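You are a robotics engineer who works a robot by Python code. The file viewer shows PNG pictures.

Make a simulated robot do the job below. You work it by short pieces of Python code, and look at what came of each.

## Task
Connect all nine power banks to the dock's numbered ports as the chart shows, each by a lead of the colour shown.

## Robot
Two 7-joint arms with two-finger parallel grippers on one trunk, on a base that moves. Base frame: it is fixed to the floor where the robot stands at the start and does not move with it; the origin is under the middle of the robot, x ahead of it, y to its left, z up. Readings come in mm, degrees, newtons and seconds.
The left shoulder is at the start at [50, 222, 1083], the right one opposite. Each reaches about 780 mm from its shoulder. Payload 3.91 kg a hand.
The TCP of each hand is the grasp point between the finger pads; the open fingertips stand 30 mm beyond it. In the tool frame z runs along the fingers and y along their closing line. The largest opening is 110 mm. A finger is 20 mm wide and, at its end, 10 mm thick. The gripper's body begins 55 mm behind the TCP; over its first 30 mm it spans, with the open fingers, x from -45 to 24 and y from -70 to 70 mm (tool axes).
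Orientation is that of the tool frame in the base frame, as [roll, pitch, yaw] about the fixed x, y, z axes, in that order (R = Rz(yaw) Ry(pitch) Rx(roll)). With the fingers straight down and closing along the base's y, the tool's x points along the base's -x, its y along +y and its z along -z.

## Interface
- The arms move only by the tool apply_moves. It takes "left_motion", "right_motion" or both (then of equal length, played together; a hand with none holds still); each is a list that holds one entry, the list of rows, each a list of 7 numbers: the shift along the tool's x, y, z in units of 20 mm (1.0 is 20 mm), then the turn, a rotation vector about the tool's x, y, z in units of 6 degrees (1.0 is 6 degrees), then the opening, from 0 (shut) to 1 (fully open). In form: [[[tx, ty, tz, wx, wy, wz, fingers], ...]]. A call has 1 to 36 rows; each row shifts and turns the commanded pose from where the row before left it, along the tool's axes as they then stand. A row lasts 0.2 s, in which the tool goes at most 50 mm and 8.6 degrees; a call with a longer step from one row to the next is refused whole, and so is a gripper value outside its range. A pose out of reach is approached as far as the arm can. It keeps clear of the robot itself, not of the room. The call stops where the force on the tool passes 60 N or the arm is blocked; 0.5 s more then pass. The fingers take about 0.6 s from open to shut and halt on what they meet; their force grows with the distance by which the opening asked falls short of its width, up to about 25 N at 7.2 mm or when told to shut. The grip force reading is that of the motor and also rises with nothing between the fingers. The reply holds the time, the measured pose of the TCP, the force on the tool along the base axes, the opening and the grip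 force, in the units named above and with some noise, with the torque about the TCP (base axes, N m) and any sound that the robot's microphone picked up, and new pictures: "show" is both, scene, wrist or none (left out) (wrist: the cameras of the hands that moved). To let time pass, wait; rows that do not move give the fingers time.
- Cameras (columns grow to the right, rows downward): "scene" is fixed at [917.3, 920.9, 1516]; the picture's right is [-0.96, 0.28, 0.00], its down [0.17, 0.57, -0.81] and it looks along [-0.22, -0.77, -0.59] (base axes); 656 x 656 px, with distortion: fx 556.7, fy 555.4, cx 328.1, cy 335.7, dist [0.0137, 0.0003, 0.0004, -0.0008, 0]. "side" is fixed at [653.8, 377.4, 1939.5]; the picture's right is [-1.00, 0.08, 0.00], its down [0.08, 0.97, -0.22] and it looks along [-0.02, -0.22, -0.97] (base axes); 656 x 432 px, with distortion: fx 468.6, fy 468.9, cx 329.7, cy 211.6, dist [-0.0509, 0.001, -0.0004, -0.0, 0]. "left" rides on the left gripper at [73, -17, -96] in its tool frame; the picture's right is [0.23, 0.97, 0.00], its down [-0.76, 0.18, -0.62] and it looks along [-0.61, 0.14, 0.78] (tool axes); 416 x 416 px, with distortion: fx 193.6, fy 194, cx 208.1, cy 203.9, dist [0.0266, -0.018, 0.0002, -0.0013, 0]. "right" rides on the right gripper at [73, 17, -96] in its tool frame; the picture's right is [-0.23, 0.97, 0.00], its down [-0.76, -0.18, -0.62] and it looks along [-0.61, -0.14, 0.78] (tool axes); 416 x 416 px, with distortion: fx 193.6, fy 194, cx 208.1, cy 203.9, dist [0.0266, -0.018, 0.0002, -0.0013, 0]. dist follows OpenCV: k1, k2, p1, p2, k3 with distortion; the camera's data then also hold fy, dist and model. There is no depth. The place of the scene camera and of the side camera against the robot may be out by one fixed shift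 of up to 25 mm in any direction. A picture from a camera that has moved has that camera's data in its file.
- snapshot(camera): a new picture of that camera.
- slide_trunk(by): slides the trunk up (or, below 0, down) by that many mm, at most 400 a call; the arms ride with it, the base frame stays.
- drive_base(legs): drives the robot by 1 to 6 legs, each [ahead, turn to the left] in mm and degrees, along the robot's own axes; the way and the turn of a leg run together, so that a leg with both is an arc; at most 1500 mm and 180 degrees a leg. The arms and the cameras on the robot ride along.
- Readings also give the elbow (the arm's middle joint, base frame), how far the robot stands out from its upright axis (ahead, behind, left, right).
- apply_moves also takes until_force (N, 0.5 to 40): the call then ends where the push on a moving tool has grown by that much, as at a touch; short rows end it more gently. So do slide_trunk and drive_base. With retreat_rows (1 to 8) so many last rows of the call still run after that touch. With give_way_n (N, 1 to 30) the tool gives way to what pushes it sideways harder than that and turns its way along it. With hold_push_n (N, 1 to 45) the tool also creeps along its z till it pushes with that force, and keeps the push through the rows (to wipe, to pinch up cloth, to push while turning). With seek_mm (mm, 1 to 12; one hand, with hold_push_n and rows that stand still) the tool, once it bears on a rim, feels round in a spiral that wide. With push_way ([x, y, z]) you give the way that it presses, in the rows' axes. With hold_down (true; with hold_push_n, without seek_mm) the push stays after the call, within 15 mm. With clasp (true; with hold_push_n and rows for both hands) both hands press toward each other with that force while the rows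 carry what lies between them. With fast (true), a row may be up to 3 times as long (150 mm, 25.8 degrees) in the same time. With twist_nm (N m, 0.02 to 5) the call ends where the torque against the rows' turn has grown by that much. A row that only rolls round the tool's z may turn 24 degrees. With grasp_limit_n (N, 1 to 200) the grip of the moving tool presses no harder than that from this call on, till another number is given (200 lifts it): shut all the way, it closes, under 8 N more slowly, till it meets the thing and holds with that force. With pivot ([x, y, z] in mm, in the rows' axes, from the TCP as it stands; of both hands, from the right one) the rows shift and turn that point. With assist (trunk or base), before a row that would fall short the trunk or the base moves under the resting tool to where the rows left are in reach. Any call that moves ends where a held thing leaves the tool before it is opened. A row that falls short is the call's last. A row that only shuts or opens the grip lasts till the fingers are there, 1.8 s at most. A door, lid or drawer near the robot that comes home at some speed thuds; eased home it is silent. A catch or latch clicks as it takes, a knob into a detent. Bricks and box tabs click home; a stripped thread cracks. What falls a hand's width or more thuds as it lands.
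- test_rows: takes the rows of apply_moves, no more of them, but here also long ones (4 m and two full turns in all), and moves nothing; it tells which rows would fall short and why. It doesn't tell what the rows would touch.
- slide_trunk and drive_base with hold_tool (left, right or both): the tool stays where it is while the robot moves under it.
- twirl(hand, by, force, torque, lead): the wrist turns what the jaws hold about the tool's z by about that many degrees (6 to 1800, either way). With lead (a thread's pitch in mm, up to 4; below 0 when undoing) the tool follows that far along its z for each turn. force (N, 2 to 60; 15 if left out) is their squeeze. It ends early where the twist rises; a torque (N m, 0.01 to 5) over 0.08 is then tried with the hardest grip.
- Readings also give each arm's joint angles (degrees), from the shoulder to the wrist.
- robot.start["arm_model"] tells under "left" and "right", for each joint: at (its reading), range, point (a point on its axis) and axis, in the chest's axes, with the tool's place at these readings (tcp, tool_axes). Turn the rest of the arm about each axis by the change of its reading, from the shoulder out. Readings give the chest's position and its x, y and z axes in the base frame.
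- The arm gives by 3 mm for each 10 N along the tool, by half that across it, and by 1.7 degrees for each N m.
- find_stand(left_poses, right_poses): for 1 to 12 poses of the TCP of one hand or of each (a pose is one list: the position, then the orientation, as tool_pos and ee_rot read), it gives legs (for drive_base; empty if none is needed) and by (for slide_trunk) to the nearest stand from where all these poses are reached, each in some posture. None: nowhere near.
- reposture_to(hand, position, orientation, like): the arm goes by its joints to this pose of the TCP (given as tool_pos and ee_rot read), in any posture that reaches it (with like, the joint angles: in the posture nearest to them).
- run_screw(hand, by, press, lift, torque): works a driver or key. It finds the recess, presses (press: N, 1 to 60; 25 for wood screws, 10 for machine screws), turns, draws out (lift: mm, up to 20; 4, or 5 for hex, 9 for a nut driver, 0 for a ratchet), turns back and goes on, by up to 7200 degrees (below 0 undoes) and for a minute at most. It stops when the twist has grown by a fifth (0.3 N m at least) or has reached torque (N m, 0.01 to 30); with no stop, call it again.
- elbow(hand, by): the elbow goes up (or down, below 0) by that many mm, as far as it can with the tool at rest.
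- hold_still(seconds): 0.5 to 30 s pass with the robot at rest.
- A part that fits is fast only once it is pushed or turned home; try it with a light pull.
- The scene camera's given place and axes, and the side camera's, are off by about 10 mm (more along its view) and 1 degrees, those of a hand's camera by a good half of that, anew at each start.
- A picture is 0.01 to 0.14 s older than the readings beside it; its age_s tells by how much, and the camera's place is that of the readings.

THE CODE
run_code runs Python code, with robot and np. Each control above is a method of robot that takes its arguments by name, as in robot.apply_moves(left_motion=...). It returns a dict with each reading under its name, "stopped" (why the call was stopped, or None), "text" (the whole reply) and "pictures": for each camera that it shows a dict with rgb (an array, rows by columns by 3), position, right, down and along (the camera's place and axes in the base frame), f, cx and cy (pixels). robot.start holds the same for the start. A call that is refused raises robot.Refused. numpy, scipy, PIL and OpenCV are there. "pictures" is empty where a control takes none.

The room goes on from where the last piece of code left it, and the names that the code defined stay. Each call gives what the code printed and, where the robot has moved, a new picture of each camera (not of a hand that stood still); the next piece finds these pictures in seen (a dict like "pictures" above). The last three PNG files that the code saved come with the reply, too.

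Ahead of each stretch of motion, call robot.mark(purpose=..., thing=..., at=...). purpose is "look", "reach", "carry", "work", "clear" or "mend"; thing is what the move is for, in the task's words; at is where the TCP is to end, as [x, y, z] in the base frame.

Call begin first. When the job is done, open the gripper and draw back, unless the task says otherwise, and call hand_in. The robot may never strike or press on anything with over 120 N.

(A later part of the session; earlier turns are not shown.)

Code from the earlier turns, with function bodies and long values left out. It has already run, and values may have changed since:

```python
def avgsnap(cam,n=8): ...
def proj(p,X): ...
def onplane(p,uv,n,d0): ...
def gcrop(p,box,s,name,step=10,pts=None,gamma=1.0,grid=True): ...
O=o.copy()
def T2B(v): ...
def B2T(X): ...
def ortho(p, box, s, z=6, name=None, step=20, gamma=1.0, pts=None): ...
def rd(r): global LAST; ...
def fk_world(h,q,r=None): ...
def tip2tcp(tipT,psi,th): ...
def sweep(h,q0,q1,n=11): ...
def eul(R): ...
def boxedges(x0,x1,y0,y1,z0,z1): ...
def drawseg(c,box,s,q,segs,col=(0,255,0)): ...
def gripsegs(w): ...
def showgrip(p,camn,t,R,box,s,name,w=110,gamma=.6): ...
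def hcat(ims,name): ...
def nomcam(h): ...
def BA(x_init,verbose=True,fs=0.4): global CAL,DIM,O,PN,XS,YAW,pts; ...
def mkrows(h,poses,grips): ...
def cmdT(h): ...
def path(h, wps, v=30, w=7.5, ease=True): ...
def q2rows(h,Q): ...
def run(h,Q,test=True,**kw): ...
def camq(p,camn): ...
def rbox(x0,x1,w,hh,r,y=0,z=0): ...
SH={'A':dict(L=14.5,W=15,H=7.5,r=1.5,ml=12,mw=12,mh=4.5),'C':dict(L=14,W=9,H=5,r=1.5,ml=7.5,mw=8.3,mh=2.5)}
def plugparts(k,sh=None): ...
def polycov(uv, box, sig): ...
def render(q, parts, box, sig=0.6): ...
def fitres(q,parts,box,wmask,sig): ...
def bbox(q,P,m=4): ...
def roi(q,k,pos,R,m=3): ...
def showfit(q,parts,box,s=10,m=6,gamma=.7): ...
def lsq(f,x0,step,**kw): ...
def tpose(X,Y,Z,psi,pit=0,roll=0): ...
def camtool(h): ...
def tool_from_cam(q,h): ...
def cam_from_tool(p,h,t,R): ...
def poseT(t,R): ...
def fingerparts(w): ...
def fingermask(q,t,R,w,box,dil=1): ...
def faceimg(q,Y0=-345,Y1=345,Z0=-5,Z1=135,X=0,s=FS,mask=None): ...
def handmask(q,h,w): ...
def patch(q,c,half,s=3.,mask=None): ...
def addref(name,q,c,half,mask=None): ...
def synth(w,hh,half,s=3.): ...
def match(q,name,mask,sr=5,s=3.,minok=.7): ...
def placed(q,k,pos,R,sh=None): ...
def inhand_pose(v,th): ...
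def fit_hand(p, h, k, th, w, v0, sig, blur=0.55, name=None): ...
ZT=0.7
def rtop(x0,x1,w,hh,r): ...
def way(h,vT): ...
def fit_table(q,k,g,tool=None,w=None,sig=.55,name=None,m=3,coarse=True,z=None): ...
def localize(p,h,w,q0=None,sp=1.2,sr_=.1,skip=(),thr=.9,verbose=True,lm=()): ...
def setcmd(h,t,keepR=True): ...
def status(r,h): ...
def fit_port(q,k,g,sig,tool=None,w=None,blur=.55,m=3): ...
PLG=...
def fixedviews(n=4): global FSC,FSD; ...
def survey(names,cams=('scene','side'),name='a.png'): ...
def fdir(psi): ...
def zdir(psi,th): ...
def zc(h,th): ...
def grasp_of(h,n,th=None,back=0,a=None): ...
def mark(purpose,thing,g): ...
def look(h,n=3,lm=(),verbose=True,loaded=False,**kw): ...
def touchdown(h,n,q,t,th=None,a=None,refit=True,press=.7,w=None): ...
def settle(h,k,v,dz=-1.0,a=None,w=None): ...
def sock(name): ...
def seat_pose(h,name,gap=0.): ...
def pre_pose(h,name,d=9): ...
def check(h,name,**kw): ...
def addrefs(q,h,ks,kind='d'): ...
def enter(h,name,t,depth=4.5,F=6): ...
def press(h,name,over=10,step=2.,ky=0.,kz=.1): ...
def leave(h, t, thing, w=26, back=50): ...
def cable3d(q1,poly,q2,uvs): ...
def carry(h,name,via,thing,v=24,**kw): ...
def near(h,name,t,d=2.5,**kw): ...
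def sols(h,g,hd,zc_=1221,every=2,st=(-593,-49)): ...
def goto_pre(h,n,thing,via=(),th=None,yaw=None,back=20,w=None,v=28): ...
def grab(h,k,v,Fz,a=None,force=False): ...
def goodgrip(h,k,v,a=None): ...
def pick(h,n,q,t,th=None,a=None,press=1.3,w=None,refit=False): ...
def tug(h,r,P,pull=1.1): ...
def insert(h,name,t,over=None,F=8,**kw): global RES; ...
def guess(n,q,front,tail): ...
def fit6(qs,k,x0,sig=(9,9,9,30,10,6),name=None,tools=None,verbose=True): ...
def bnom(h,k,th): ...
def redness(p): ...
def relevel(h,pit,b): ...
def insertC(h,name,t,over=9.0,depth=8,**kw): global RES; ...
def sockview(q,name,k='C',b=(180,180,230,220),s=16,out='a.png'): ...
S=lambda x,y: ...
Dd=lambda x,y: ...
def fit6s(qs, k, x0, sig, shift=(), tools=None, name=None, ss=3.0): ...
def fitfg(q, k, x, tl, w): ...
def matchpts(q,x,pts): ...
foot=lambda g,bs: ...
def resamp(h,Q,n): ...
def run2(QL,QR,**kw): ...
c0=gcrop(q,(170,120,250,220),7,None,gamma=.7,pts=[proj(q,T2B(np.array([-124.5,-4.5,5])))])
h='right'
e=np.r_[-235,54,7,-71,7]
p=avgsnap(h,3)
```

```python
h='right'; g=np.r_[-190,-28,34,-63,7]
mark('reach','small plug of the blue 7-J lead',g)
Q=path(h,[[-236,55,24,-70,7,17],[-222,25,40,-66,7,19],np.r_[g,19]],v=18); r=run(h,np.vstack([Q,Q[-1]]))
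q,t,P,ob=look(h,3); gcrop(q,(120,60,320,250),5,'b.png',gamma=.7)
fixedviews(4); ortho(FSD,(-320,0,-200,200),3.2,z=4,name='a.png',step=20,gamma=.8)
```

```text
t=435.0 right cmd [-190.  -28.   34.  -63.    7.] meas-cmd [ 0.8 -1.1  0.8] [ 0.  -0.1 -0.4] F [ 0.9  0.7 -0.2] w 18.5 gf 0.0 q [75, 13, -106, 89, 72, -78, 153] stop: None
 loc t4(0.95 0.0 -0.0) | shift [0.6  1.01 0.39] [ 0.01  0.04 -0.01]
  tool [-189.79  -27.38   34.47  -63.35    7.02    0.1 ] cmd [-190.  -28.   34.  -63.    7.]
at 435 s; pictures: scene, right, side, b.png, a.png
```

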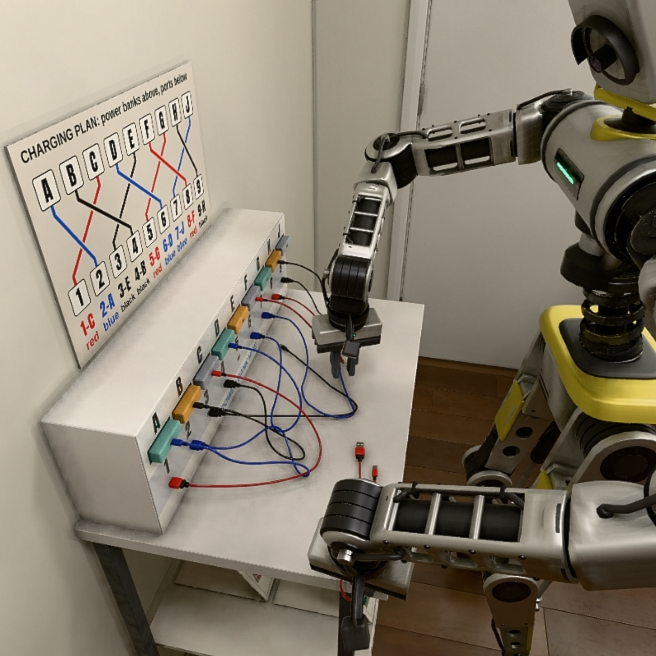

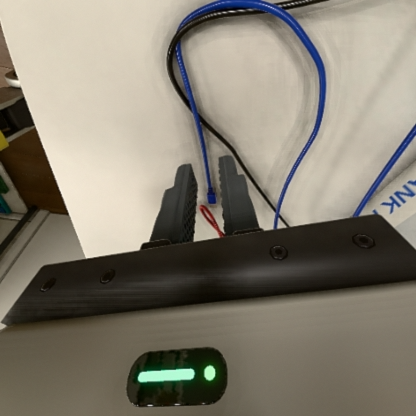

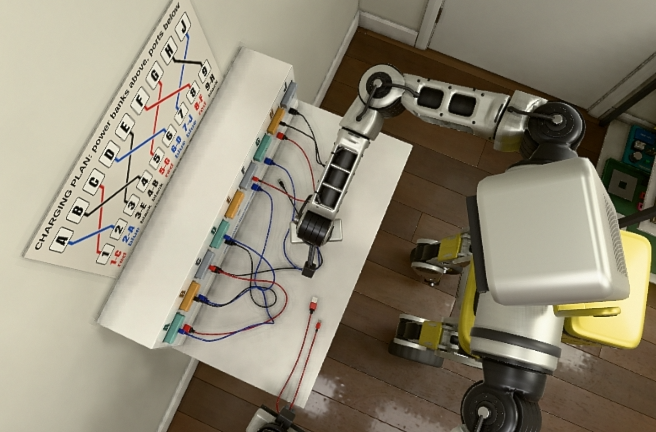

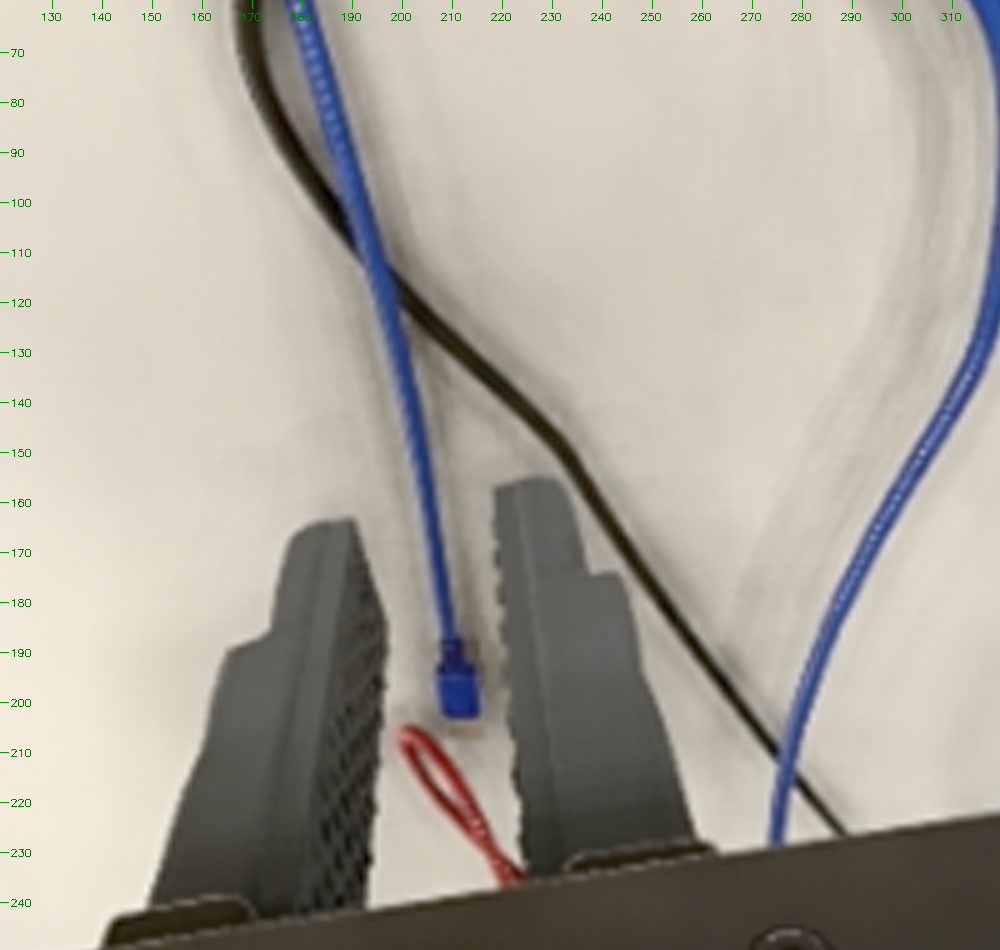

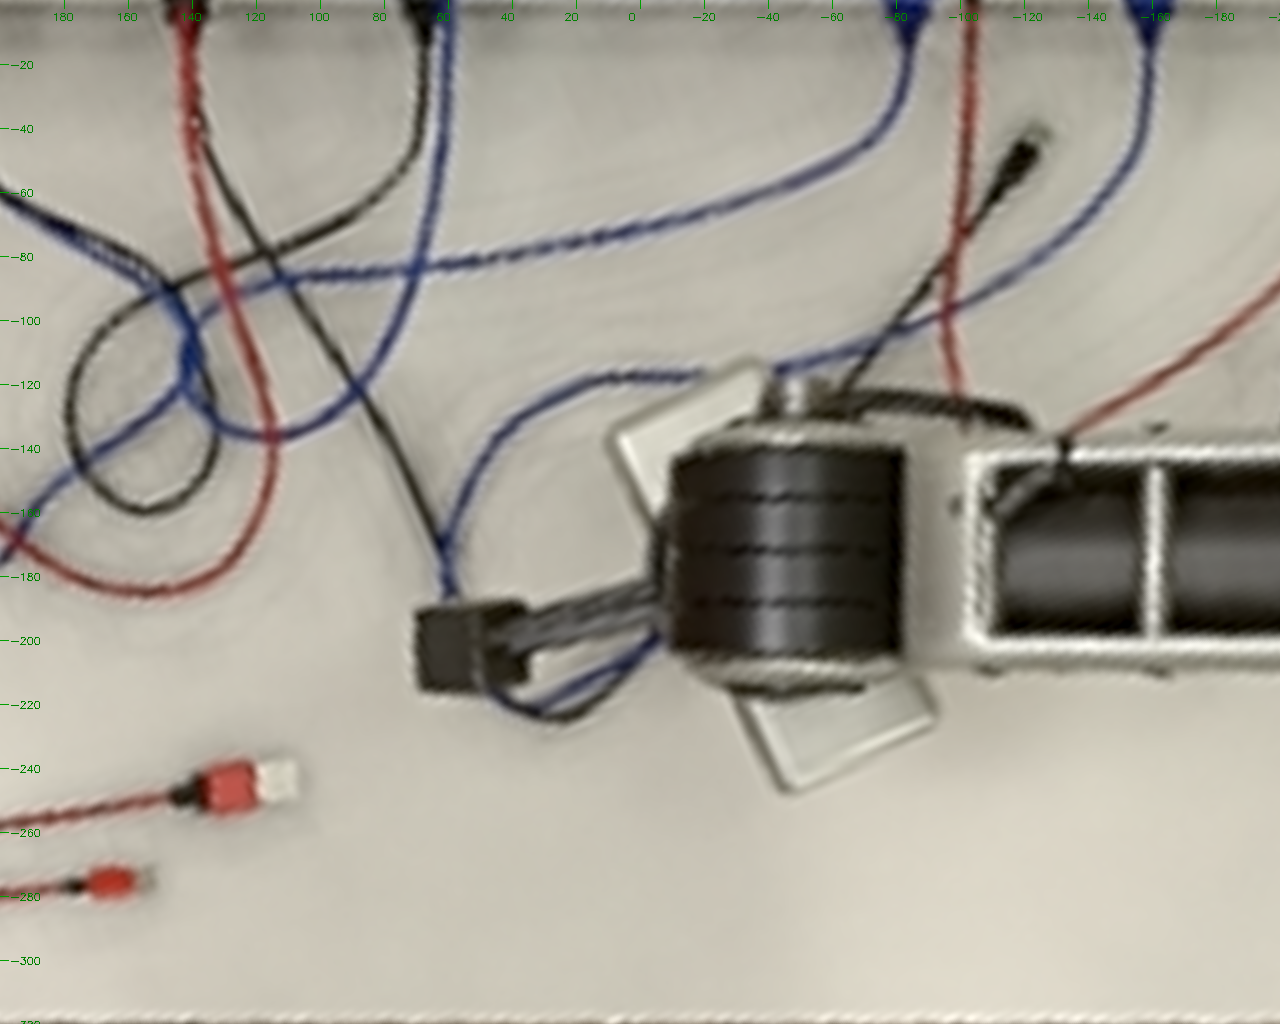

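```python
n='B1C'; qB=q
print(guess(n,q,(212,203),(210,188)))
x,im=fit_table(q,'C',PLG[n],t,LAST[h+'_grip_width'])[:2]; print(x)
c0=gcrop(q,(190,175,235,240),12,None,gamma=.6); hcat([c0,im],'a.png')
for z in (10,20,30,40): print(z,B2T(onplane(q,(201,206),[0,0,1],O[2]+z)).round(1),B2T(onplane(q,(217,228),[0,0,1],O[2]+z)).round(1))
print(B2T(FSD['position']))
```

```text
[-169.31  -87.26  -69.91]
[-171.63  -80.72  -71.8 ]
Traceback (most recent call last):
  File "code192", line 4, in <module>
    c0=gcrop(q,(190,175,235,240),12,None,gamma=.6); hcat([c0,im],'a.png')
                                                    ~~~~^^^^^^^^^^^^^^^^^
  File "code23", line 3, in hcat
    H=max(i.shape[0] for i in ims); c=np.hstack([np.pad(i,((0,H-i.shape[0]),(0,4),(0,0))) for i in ims]); Image.fromarray(c).save(name);
  File "code23", line 3, in <genexpr>
    H=max(i.shape[0] for i in ims); c=np.hstack([np.pad(i,((0,H-i.shape[0]),(0,4),(0,0))) for i in ims]); Image.fromarray(c).save(name);
          ~~~~~~~^^^
IndexError: tuple index out of range
at 435 s; pictures: none, as the robot has not moved
```

```python
z=ZT+SH['C']['H']/2
im=showfit(q,placed(q,'C',*tpose(x[0],x[1],z,x[2])),(190,175,235,225),14)
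c0=gcrop(q,(190,175,235,240),12,None,gamma=.6); hcat([c0,im],'a.png')
for z in (10,20,30,40): print(z,B2T(onplane(q,(201,206),[0,0,1],O[2]+z)).round(1),B2T(onplane(q,(217,228),[0,0,1],O[2]+z)).round(1))
print(B2T(FSD['position']))
```

```text
10 [-181.2  -88.2   10. ] [-154.7 -120.9   10. ]
20 [-183.5  -78.    20. ] [-158.8 -108.4   20. ]
30 [-185.7  -67.9   30. ] [-163.  -96.   30.]
40 [-188.   -57.8   40. ] [-167.1  -83.5   40. ]
[-291.03  153.79 1140.53]
at 435 s; pictures: a.png
```

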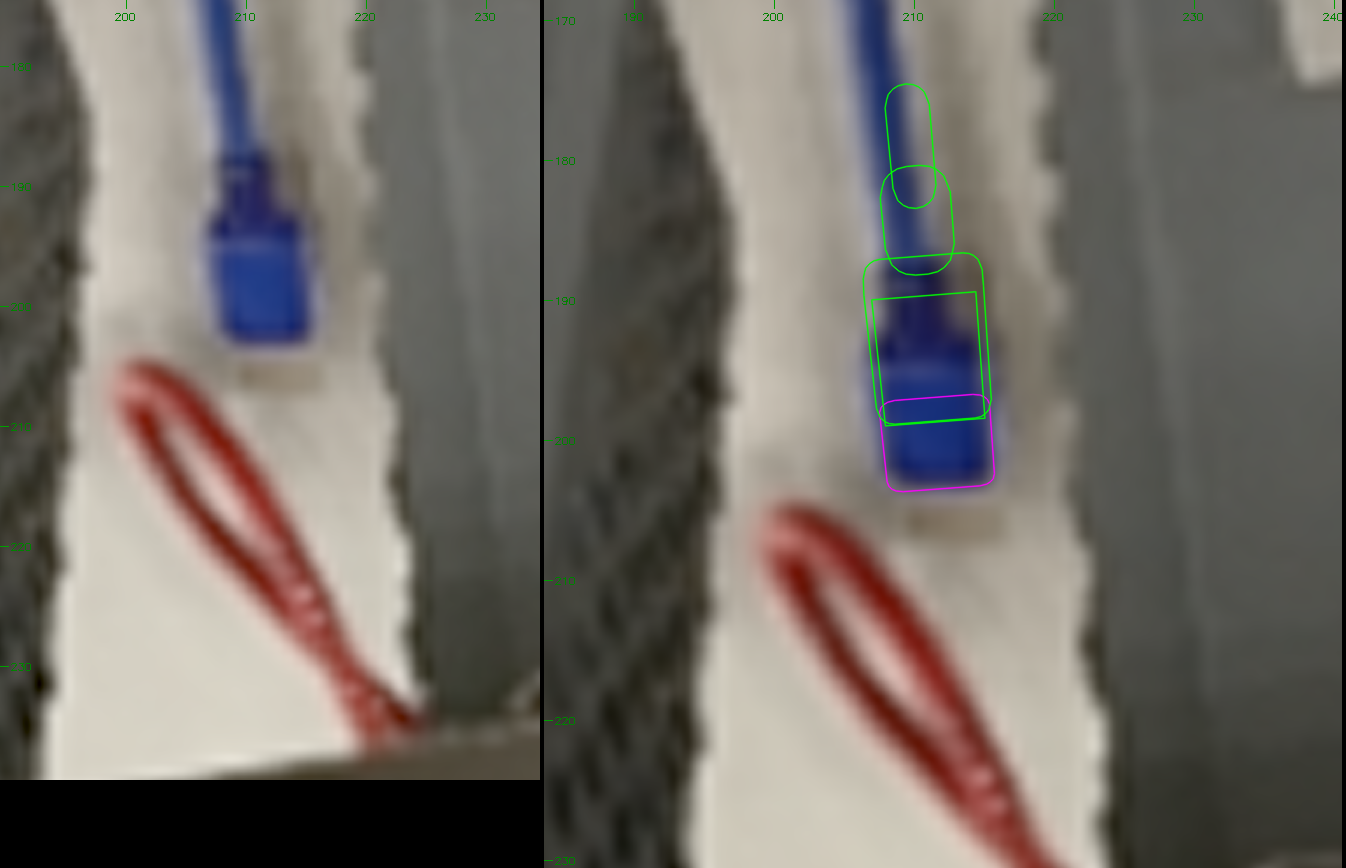

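```python
n='B1C'; tB=t
PLG[n]=np.array([-170,-85.5,-69.]); g=grasp_of(h,n,back=17); g[:3]-=fdir(g[3])*8
mark('reach','small plug of the blue 7-J lead',g)
Q=path(h,[np.r_[g,19]],v=16); r=run(h,np.vstack([Q,Q[-1]]))
q,t,P,ob=look(h,4); gcrop(q,(175,140,245,230),10,'b.png',gamma=.6)
fixedviews(4); u=proj(FSC,T2B(np.array([-172,-80,5]))); gcrop(FSC,(u[0]-25,u[1]-25,u[0]+25,u[1]+25),14,'a.png',gamma=.7)
```

```text
t=436.2 right cmd [-178.2   -64.15   19.39  -69.      7.  ] meas-cmd [-0.1 -0.1  1.3] [ 0.  -0.1 -0.2] F [-0.5  0.9 -0.3] w 18.5 gf 0.1 q [73, 18, -106, 90, 70, -76, 155] stop: None
no features
  tool [-178.33  -63.86   20.03  -69.17    6.99    0.08] cmd [-178.2   -64.15   19.39  -69.      7.  ]
at 436 s; pictures: scene, right, side, b.png, a.png
```

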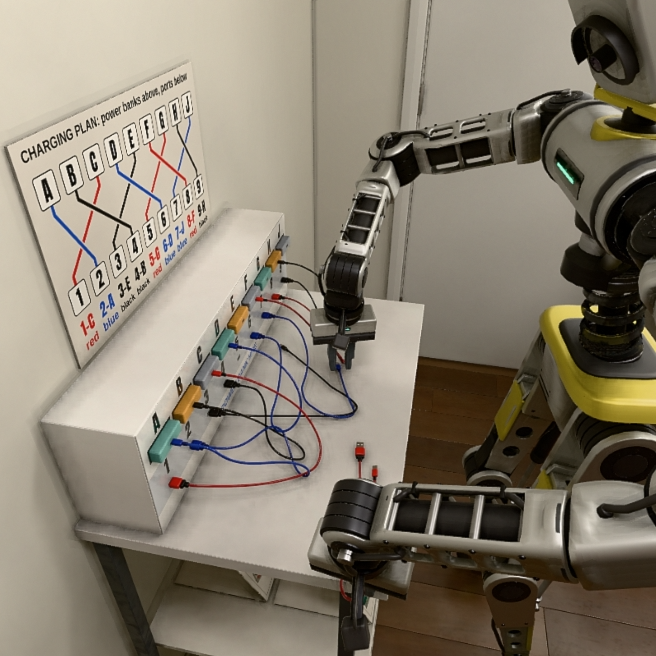

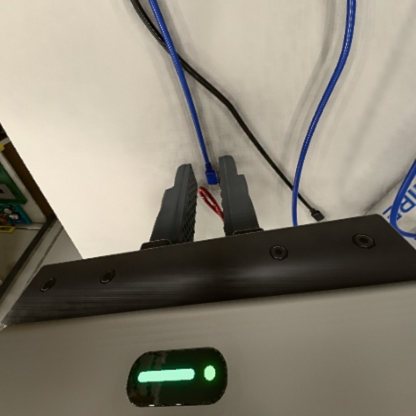

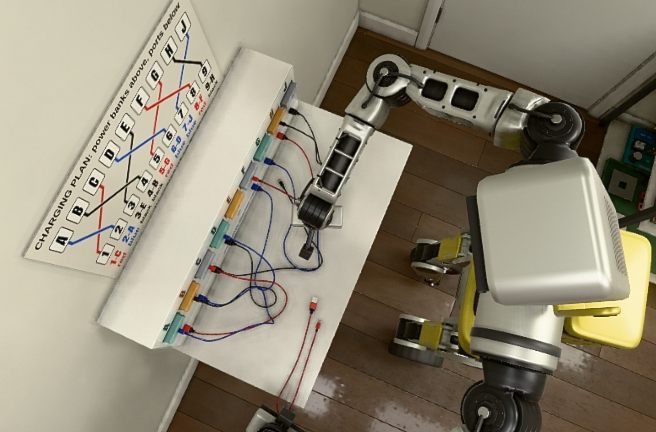

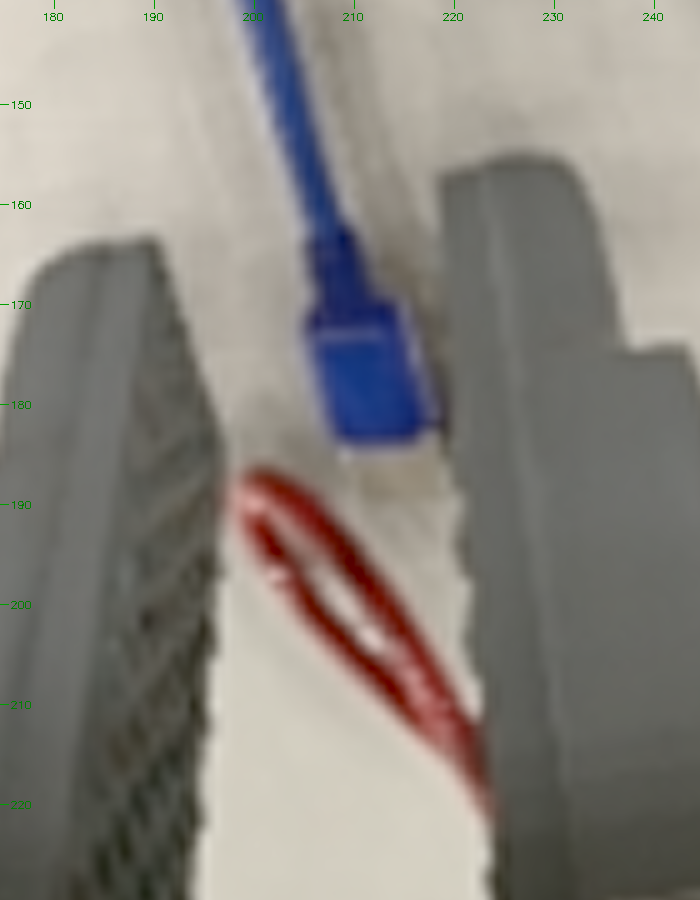

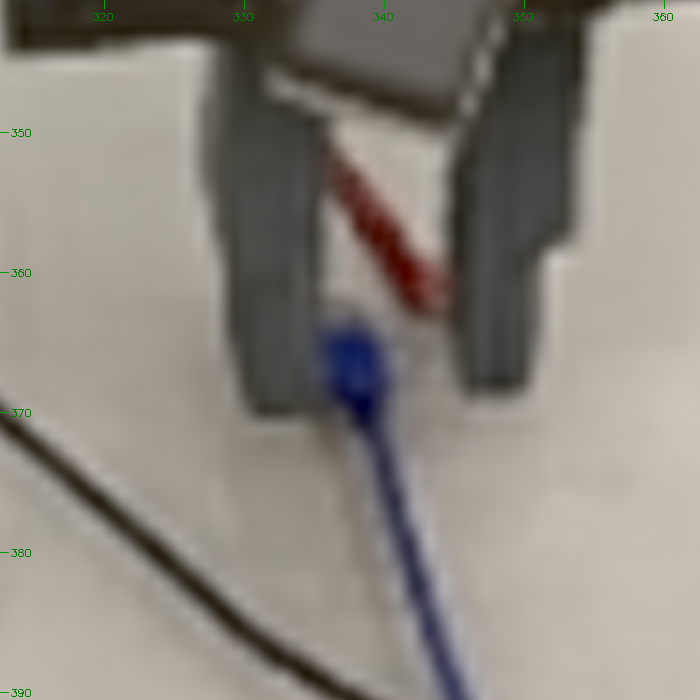

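```python
w=LAST[h+'_grip_width']; z=ZT+SH['C']['H']/2
print(guess(n,q,(213,184),(208,163)))
x0=np.r_[-170.5,-84,z,-68,0,0]
x6=fit6([q],'C',x0,sig=(9,9,1,30,6,20),name='a.png',tools=[(t,w)])
x,rms,im=fit_table(q,'C',np.r_[x6[:2],x6[3]],t,w,coarse=False,name='b.png'); print(x,rms)
x6b=fit6([q,qB],'C',x6,sig=(9,9,3,30,6,20),name='c.png',tools=[(t,w),(tB,w)]); print(SH['C'])
```

```text
[-169.62  -87.67  -70.35]
C [-170.1  -89.4   -6.   -71.4   18.4   -0.9] lift -8.9 sd [0.2  1.01 1.3  0.74 0.56 2.14]
[-169.65  -87.46  -69.39] 18.79442813741388
C [-171.5  -81.4    4.6  -70.9   20.4   -1.6] lift 1.7 sd [0.09 0.35 0.42 0.56 0.31 1.46]
{'L': 13.8, 'W': 8.6, 'H': 4.4, 'r': 1.3, 'ml': 7.5, 'mw': 8.3, 'mh': 2.5, 'rl': 8.6, 'rw': 4.9}
at 436 s; pictures: a.png, b.png, c.png
```

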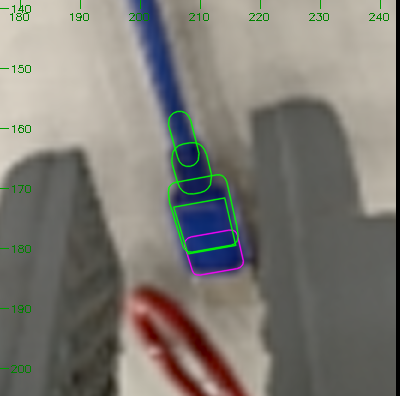

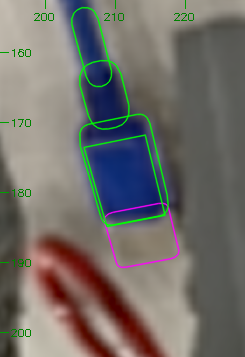

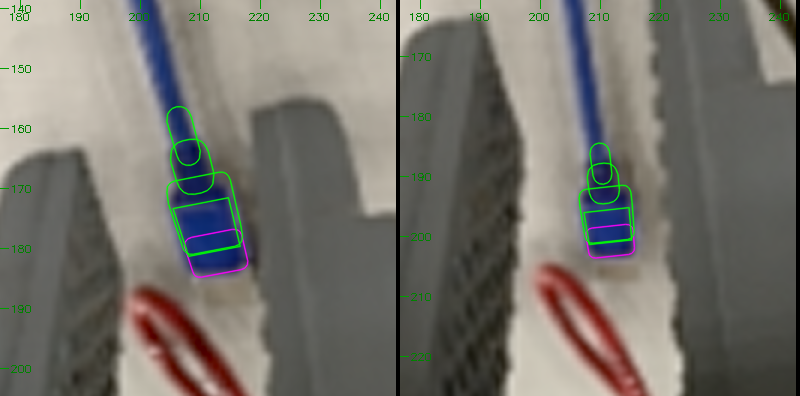

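```python
def fit6f(qs,k,x0,sig,tools,name=None):
    x0=np.array(x0,float); x=x0.copy(); sig=np.array(sig,float); ims=[]
    for it in range(2):
        ros=[list(roi(q,k,*tpose(*x),m=2)) for q in qs]
        for i,tl in enumerate(tools):
            if tl is not None: ros[i][1]=ros[i][1]*(1-fingermask(qs[i],*tl[0],tl[1],ros[i][0],2))
        f=lambda x:np.r_[np.concatenate([fitres(q,placed(q,k,*tpose(*x)),*ro,.55) for q,ro in zip(qs,ros)])/15,(x-x0)/sig]
        s=lsq(f,x,[.15,.15,.15,.5,.5,1.2],loss='soft_l1',f_scale=1); x=s.x
    print(k,x.round(1),'lift %.1f'%(x[2]-ZT-SH[k]['H']/2),'sd',np.sqrt(np.diag(np.linalg.inv(s.jac.T@s.jac))).round(2),'cost %.0f'%s.cost)
    for q in qs:
        u=proj(q,T2B([x[0]-7*np.cos(np.radians(x[3])),x[1]-7*np.sin(np.radians(x[3])),x[2]])).astype(int); m=12 if q['rgb'].shape[1]>500 else 22
        ims.append(showfit(q,placed(q,k,*tpose(*x)),(u[0]-m,u[1]-m,u[0]+m,u[1]+m),11 if m==12 else 10))
    if name: hcat(ims,name)
    return x
z=ZT+SH['C']['H']/2
xa=fit6f([q],'C',np.r_[x[:2],z,x[2],0,0],(9,9,.3,30,10,20),[(t,w)],'a.png')
xb=fit6f([q,qB],'C',xa,(9,9,3,30,10,20),[(t,w),(tB,w)],'b.png')
```

```text
C [-169.7  -87.8    2.6  -69.4   -0.8    8.5] lift -0.3 sd [0.1  0.37 0.43 0.37 1.07 2.89] cost 249
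C [-170.2  -85.4    4.9  -71.1    4.7    8.2] lift 2.0 sd [0.12 0.43 0.5  0.28 0.67 1.75] cost 503
at 436 s; pictures: a.png, b.png
```

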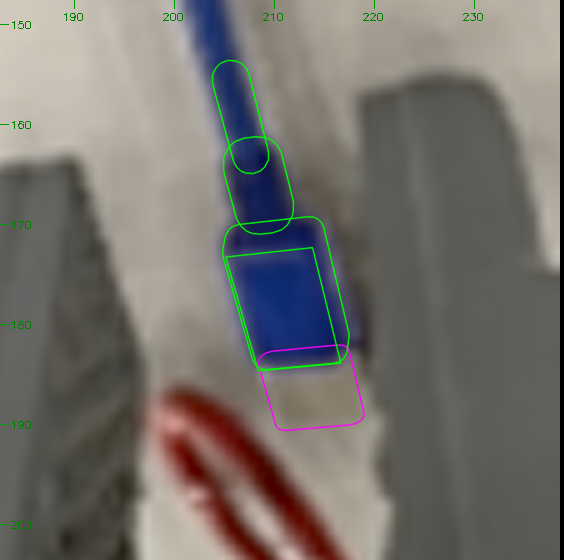

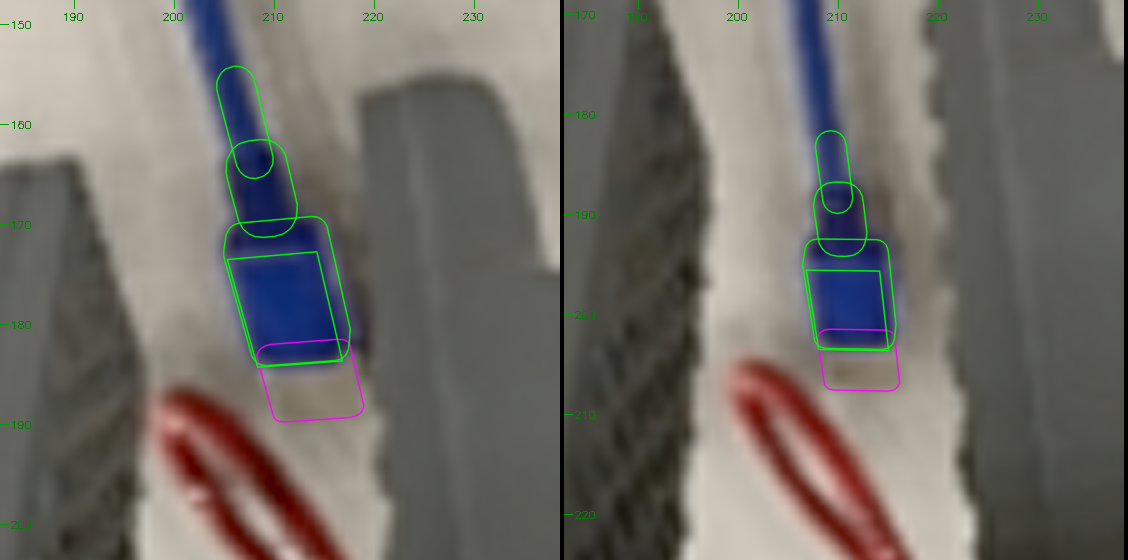

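```python
PLG['B1C']=np.array([-170,-86.6,-69.6]); LIFT=0
ok=pick('right','B1C',q,t,a=12.8,press=1.1); print(ok)
```

```text
t=437.7 right cmd [-174.09  -74.46    1.42  -69.6     7.  ] meas-cmd [ 0.3 -0.9  1.3] [ 0.  -0.1 -0.1] F [-0.1 -0.4  3.9] w 18.7 gf 0.2 q [72, 20, -106, 88, 69, -74, 153] stop: None
  in hand [12.73 -0.57  0.38  0.    0.39] Fz 3.94
t=439.1 right cmd [-174.09  -74.46    2.19  -69.6     7.  ] meas-cmd [0.  0.5 0.5] [-0.   0.  -0.1] F [-0.5  0.   2.8] w 8.5 gf 25.4 q [72, 19, -106, 88, 69, -74, 153] stop: None
  held [12.57 -0.61  0.38 -0.   -0.02]
True
at 439 s; pictures: scene, right, side, b.png
```

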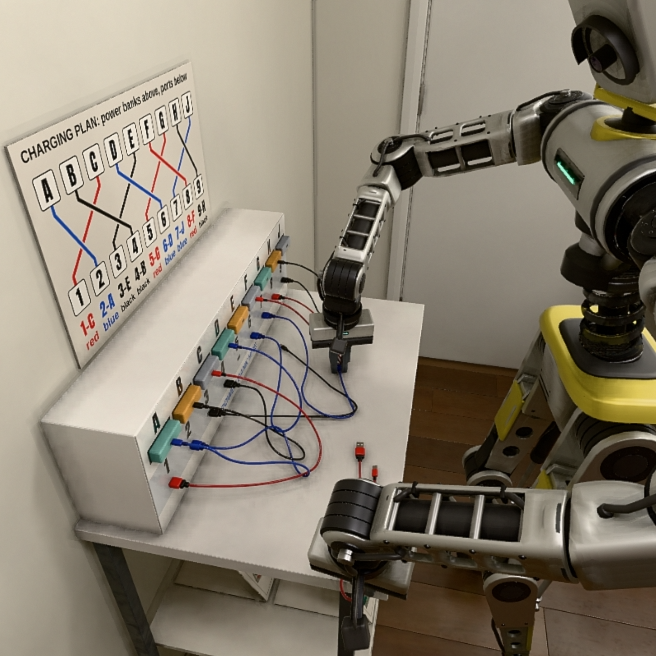

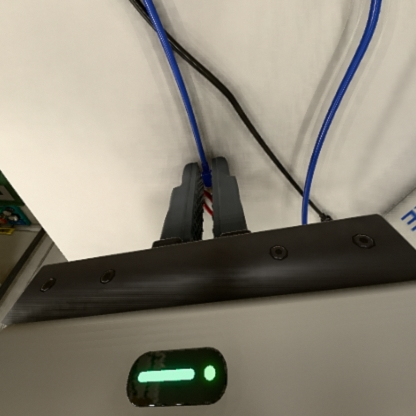

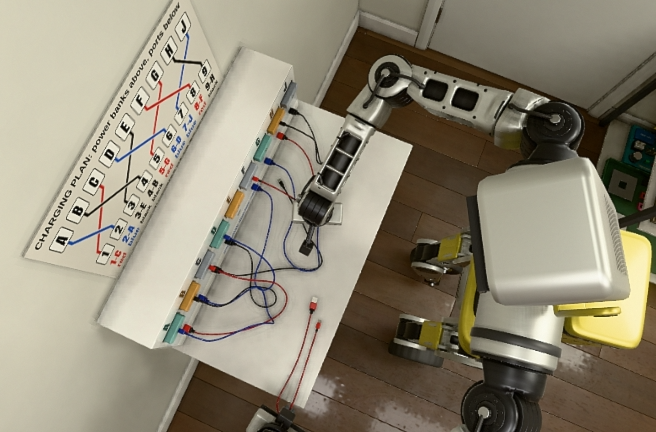

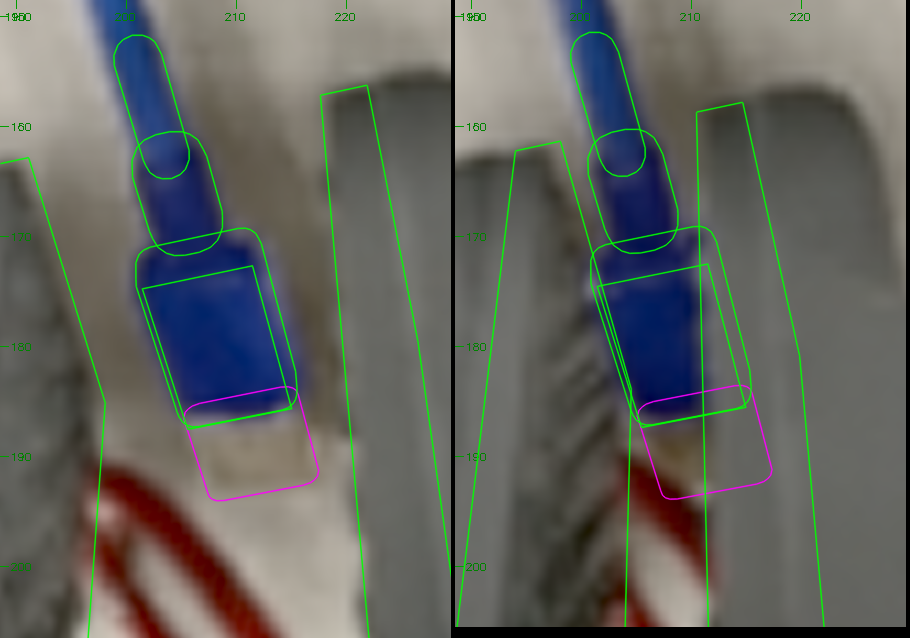

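```python
h='right'; tg=pre_pose(h,'J'); print(tg)
mark('carry','small plug of the blue lead from port 7, to bank J',tg)
W=[[-183,-54,16,-69,7,0],[-200,-55,80,-64,7,0],[-185,-125,140,-52,7,0],[-135,-215,168,-32,7,0],[-85,-277,154,-6,7,0],np.r_[tg,0]]
Q=path(h,W,v=20); print(len(Q)); poses,rows=q2rows(h,Q); print(robot.test_rows(right_motion=[rows])['text'])
k=int(np.argmax(Q[:,1]<-95)); r=run(h,Q[:k],show='none')
k2=int(np.argmax(Q[:,1]<-210)); r=run(h,Q[k:k2+1],until_force=3.5); QJ=Q; kJ=k2
fixedviews(4); ortho(FSD,(-320,0,-340,200),2.6,z=4,name='a.png',step=20,gamma=.8)
gcrop(FSC,(235,250,415,450),5,'b.png',gamma=.75)
```

```text
[ -45.07 -287.6   144.37    0.      7.  ]
23
every row is in reach
t=441.2 right cmd [-194.23  -86.23  118.36  -57.95    7.  ] meas-cmd [-0.5  0.4  0.2] [ 0.4 -0.2  0. ] F [ 0.6  0.2 -0.1] w 8.5 gf 25.1 q [84, 27, -102, 107, 77, -84, 148] stop: None
t=447.9 right cmd [-134.06 -216.41  167.99  -31.57    7.  ] meas-cmd [-0.9  0.1  0.3] [ 0.1 -0.2  0. ] F [ 0.3  0.9 -0.3] w 8.5 gf 25.8 q [92, 51, -101, 111, 81, -82, 100] stop: None
at 448 s; pictures: scene, right, side, a.png, b.png
```

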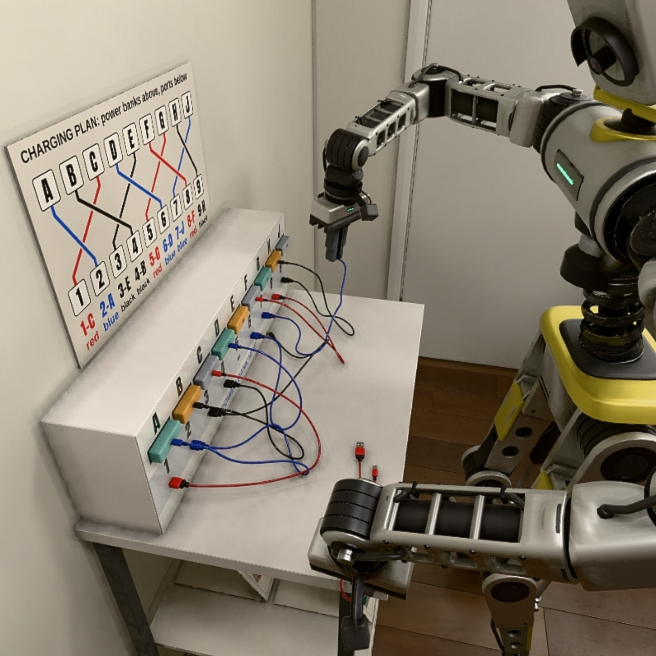

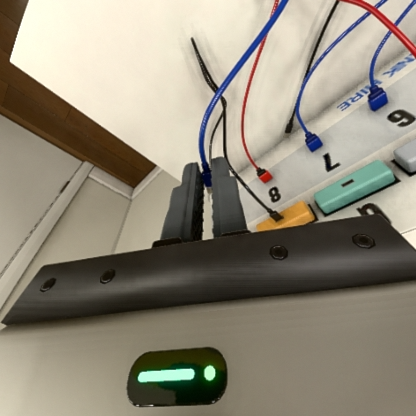

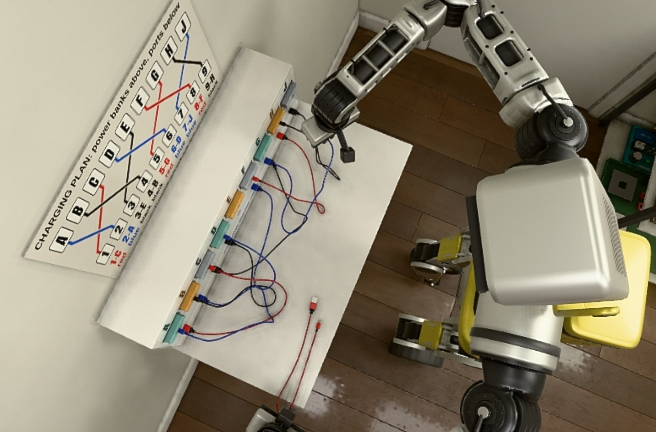

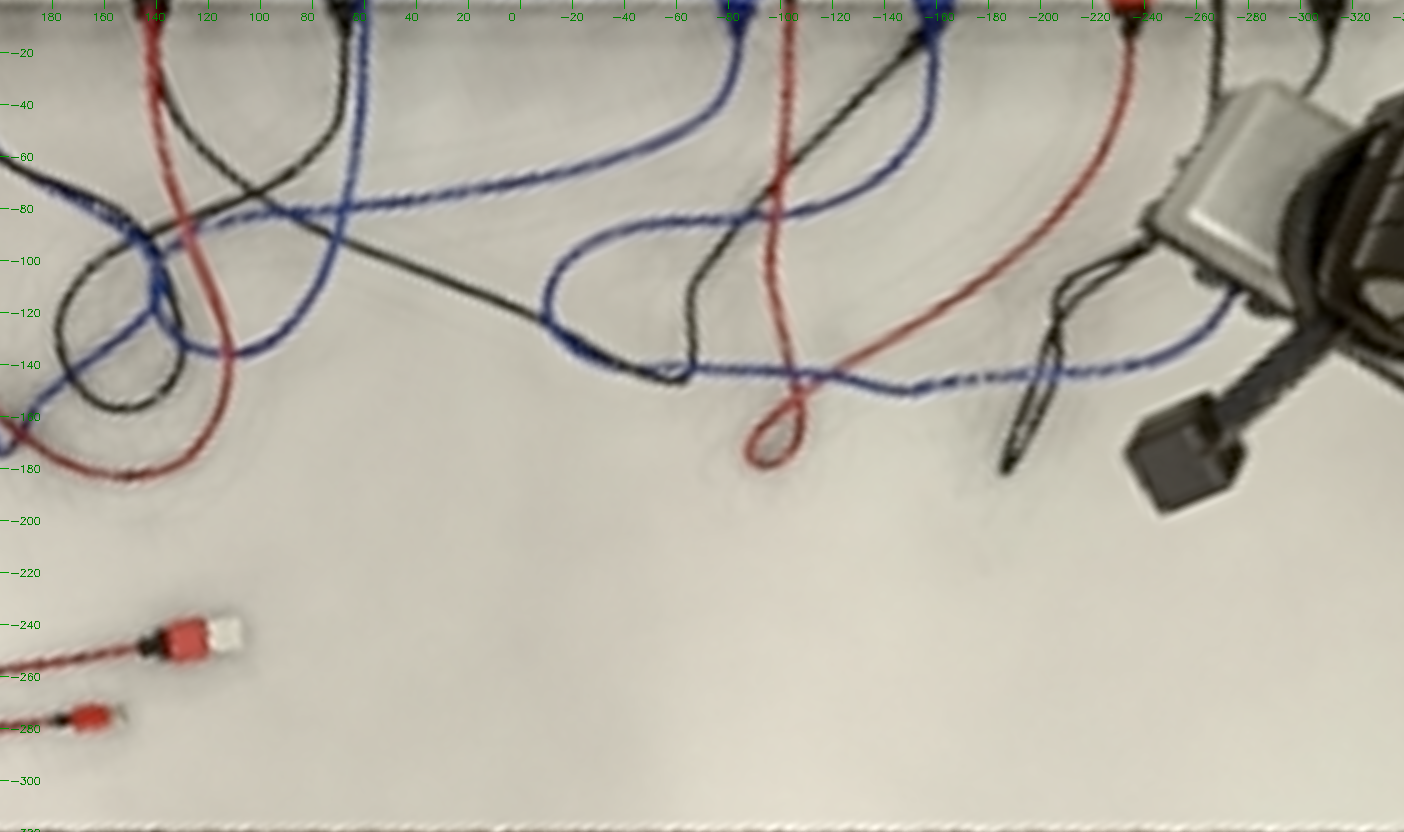

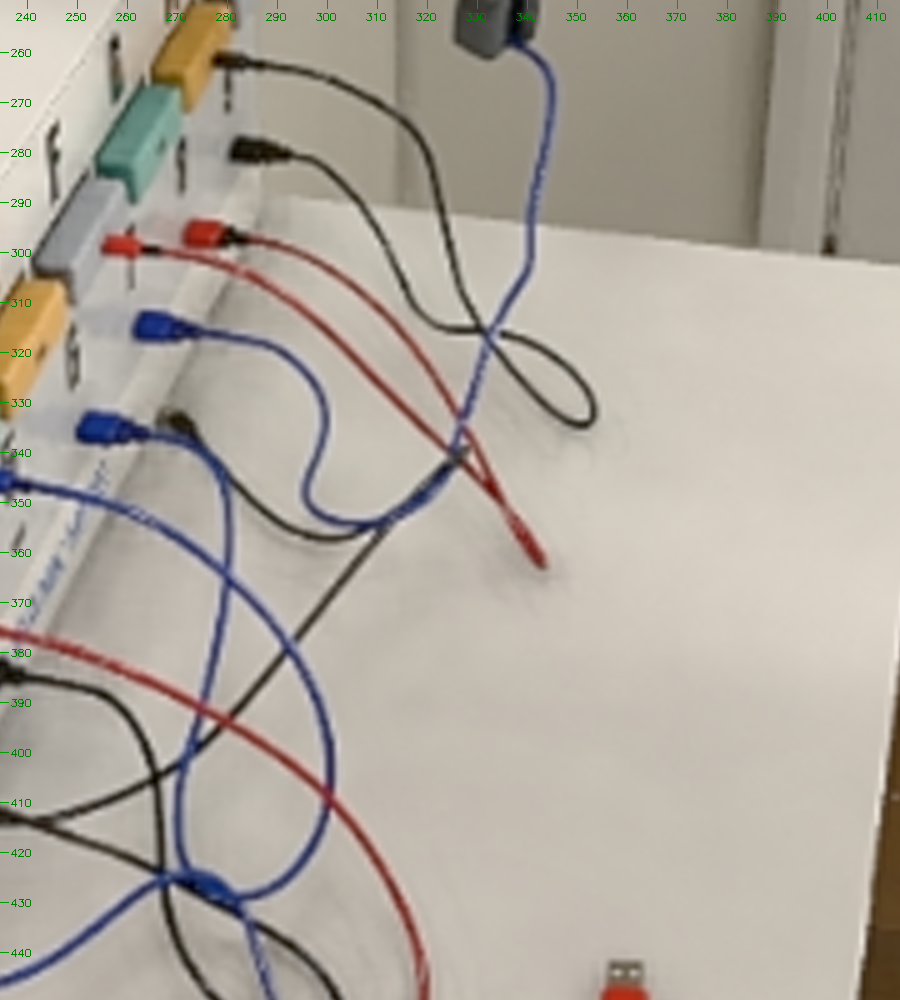

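```python
h='right'
r=run(h,np.vstack([QJ[kJ+1:],QJ[-1],QJ[-1]]),until_force=3.5)
if not r['stopped']:
    q,t,P,ob=check(h,'J')
fixedviews(4); ortho(FSD,(-320,0,-340,200),2.6,z=4,name='c.png',step=20,gamma=.8)
gcrop(FSC,(235,230,415,430),5,'b.png',gamma=.75)
```

```text
t=453.4 right cmd [ -45.07 -287.6   144.37   -0.      7.  ] meas-cmd [0.3 2.9 1.1] [-0.2 -0.   0. ] F [ 0.3  0.3 -0.5] w 8.5 gf 24.7 q [88, 53, -100, 88, 84, -73, 44] stop: None
 loc d8(0.98 0.1 -0.0) d7(0.98 -0.1 -0.0) | shift [ 0.79  0.26 -1.08] [-0.   -0.02 -0.01]
  tool [ -44.2  -285.17  144.27    0.02    6.97   -0.22] cmd [ -45.07 -287.6   144.37   -0.      7.  ]
  held was [12.57 -0.61  0.38 -0.   -0.02] now [12.11 -0.48  0.38  0.   -0.32] [12.25 -0.54  0.15  3.94 -0.89]
  off [ 0.86  2.43 -0.1   0.02 -0.03]
at 453 s; pictures: scene, right, side, a.png, c.png, b.png
```

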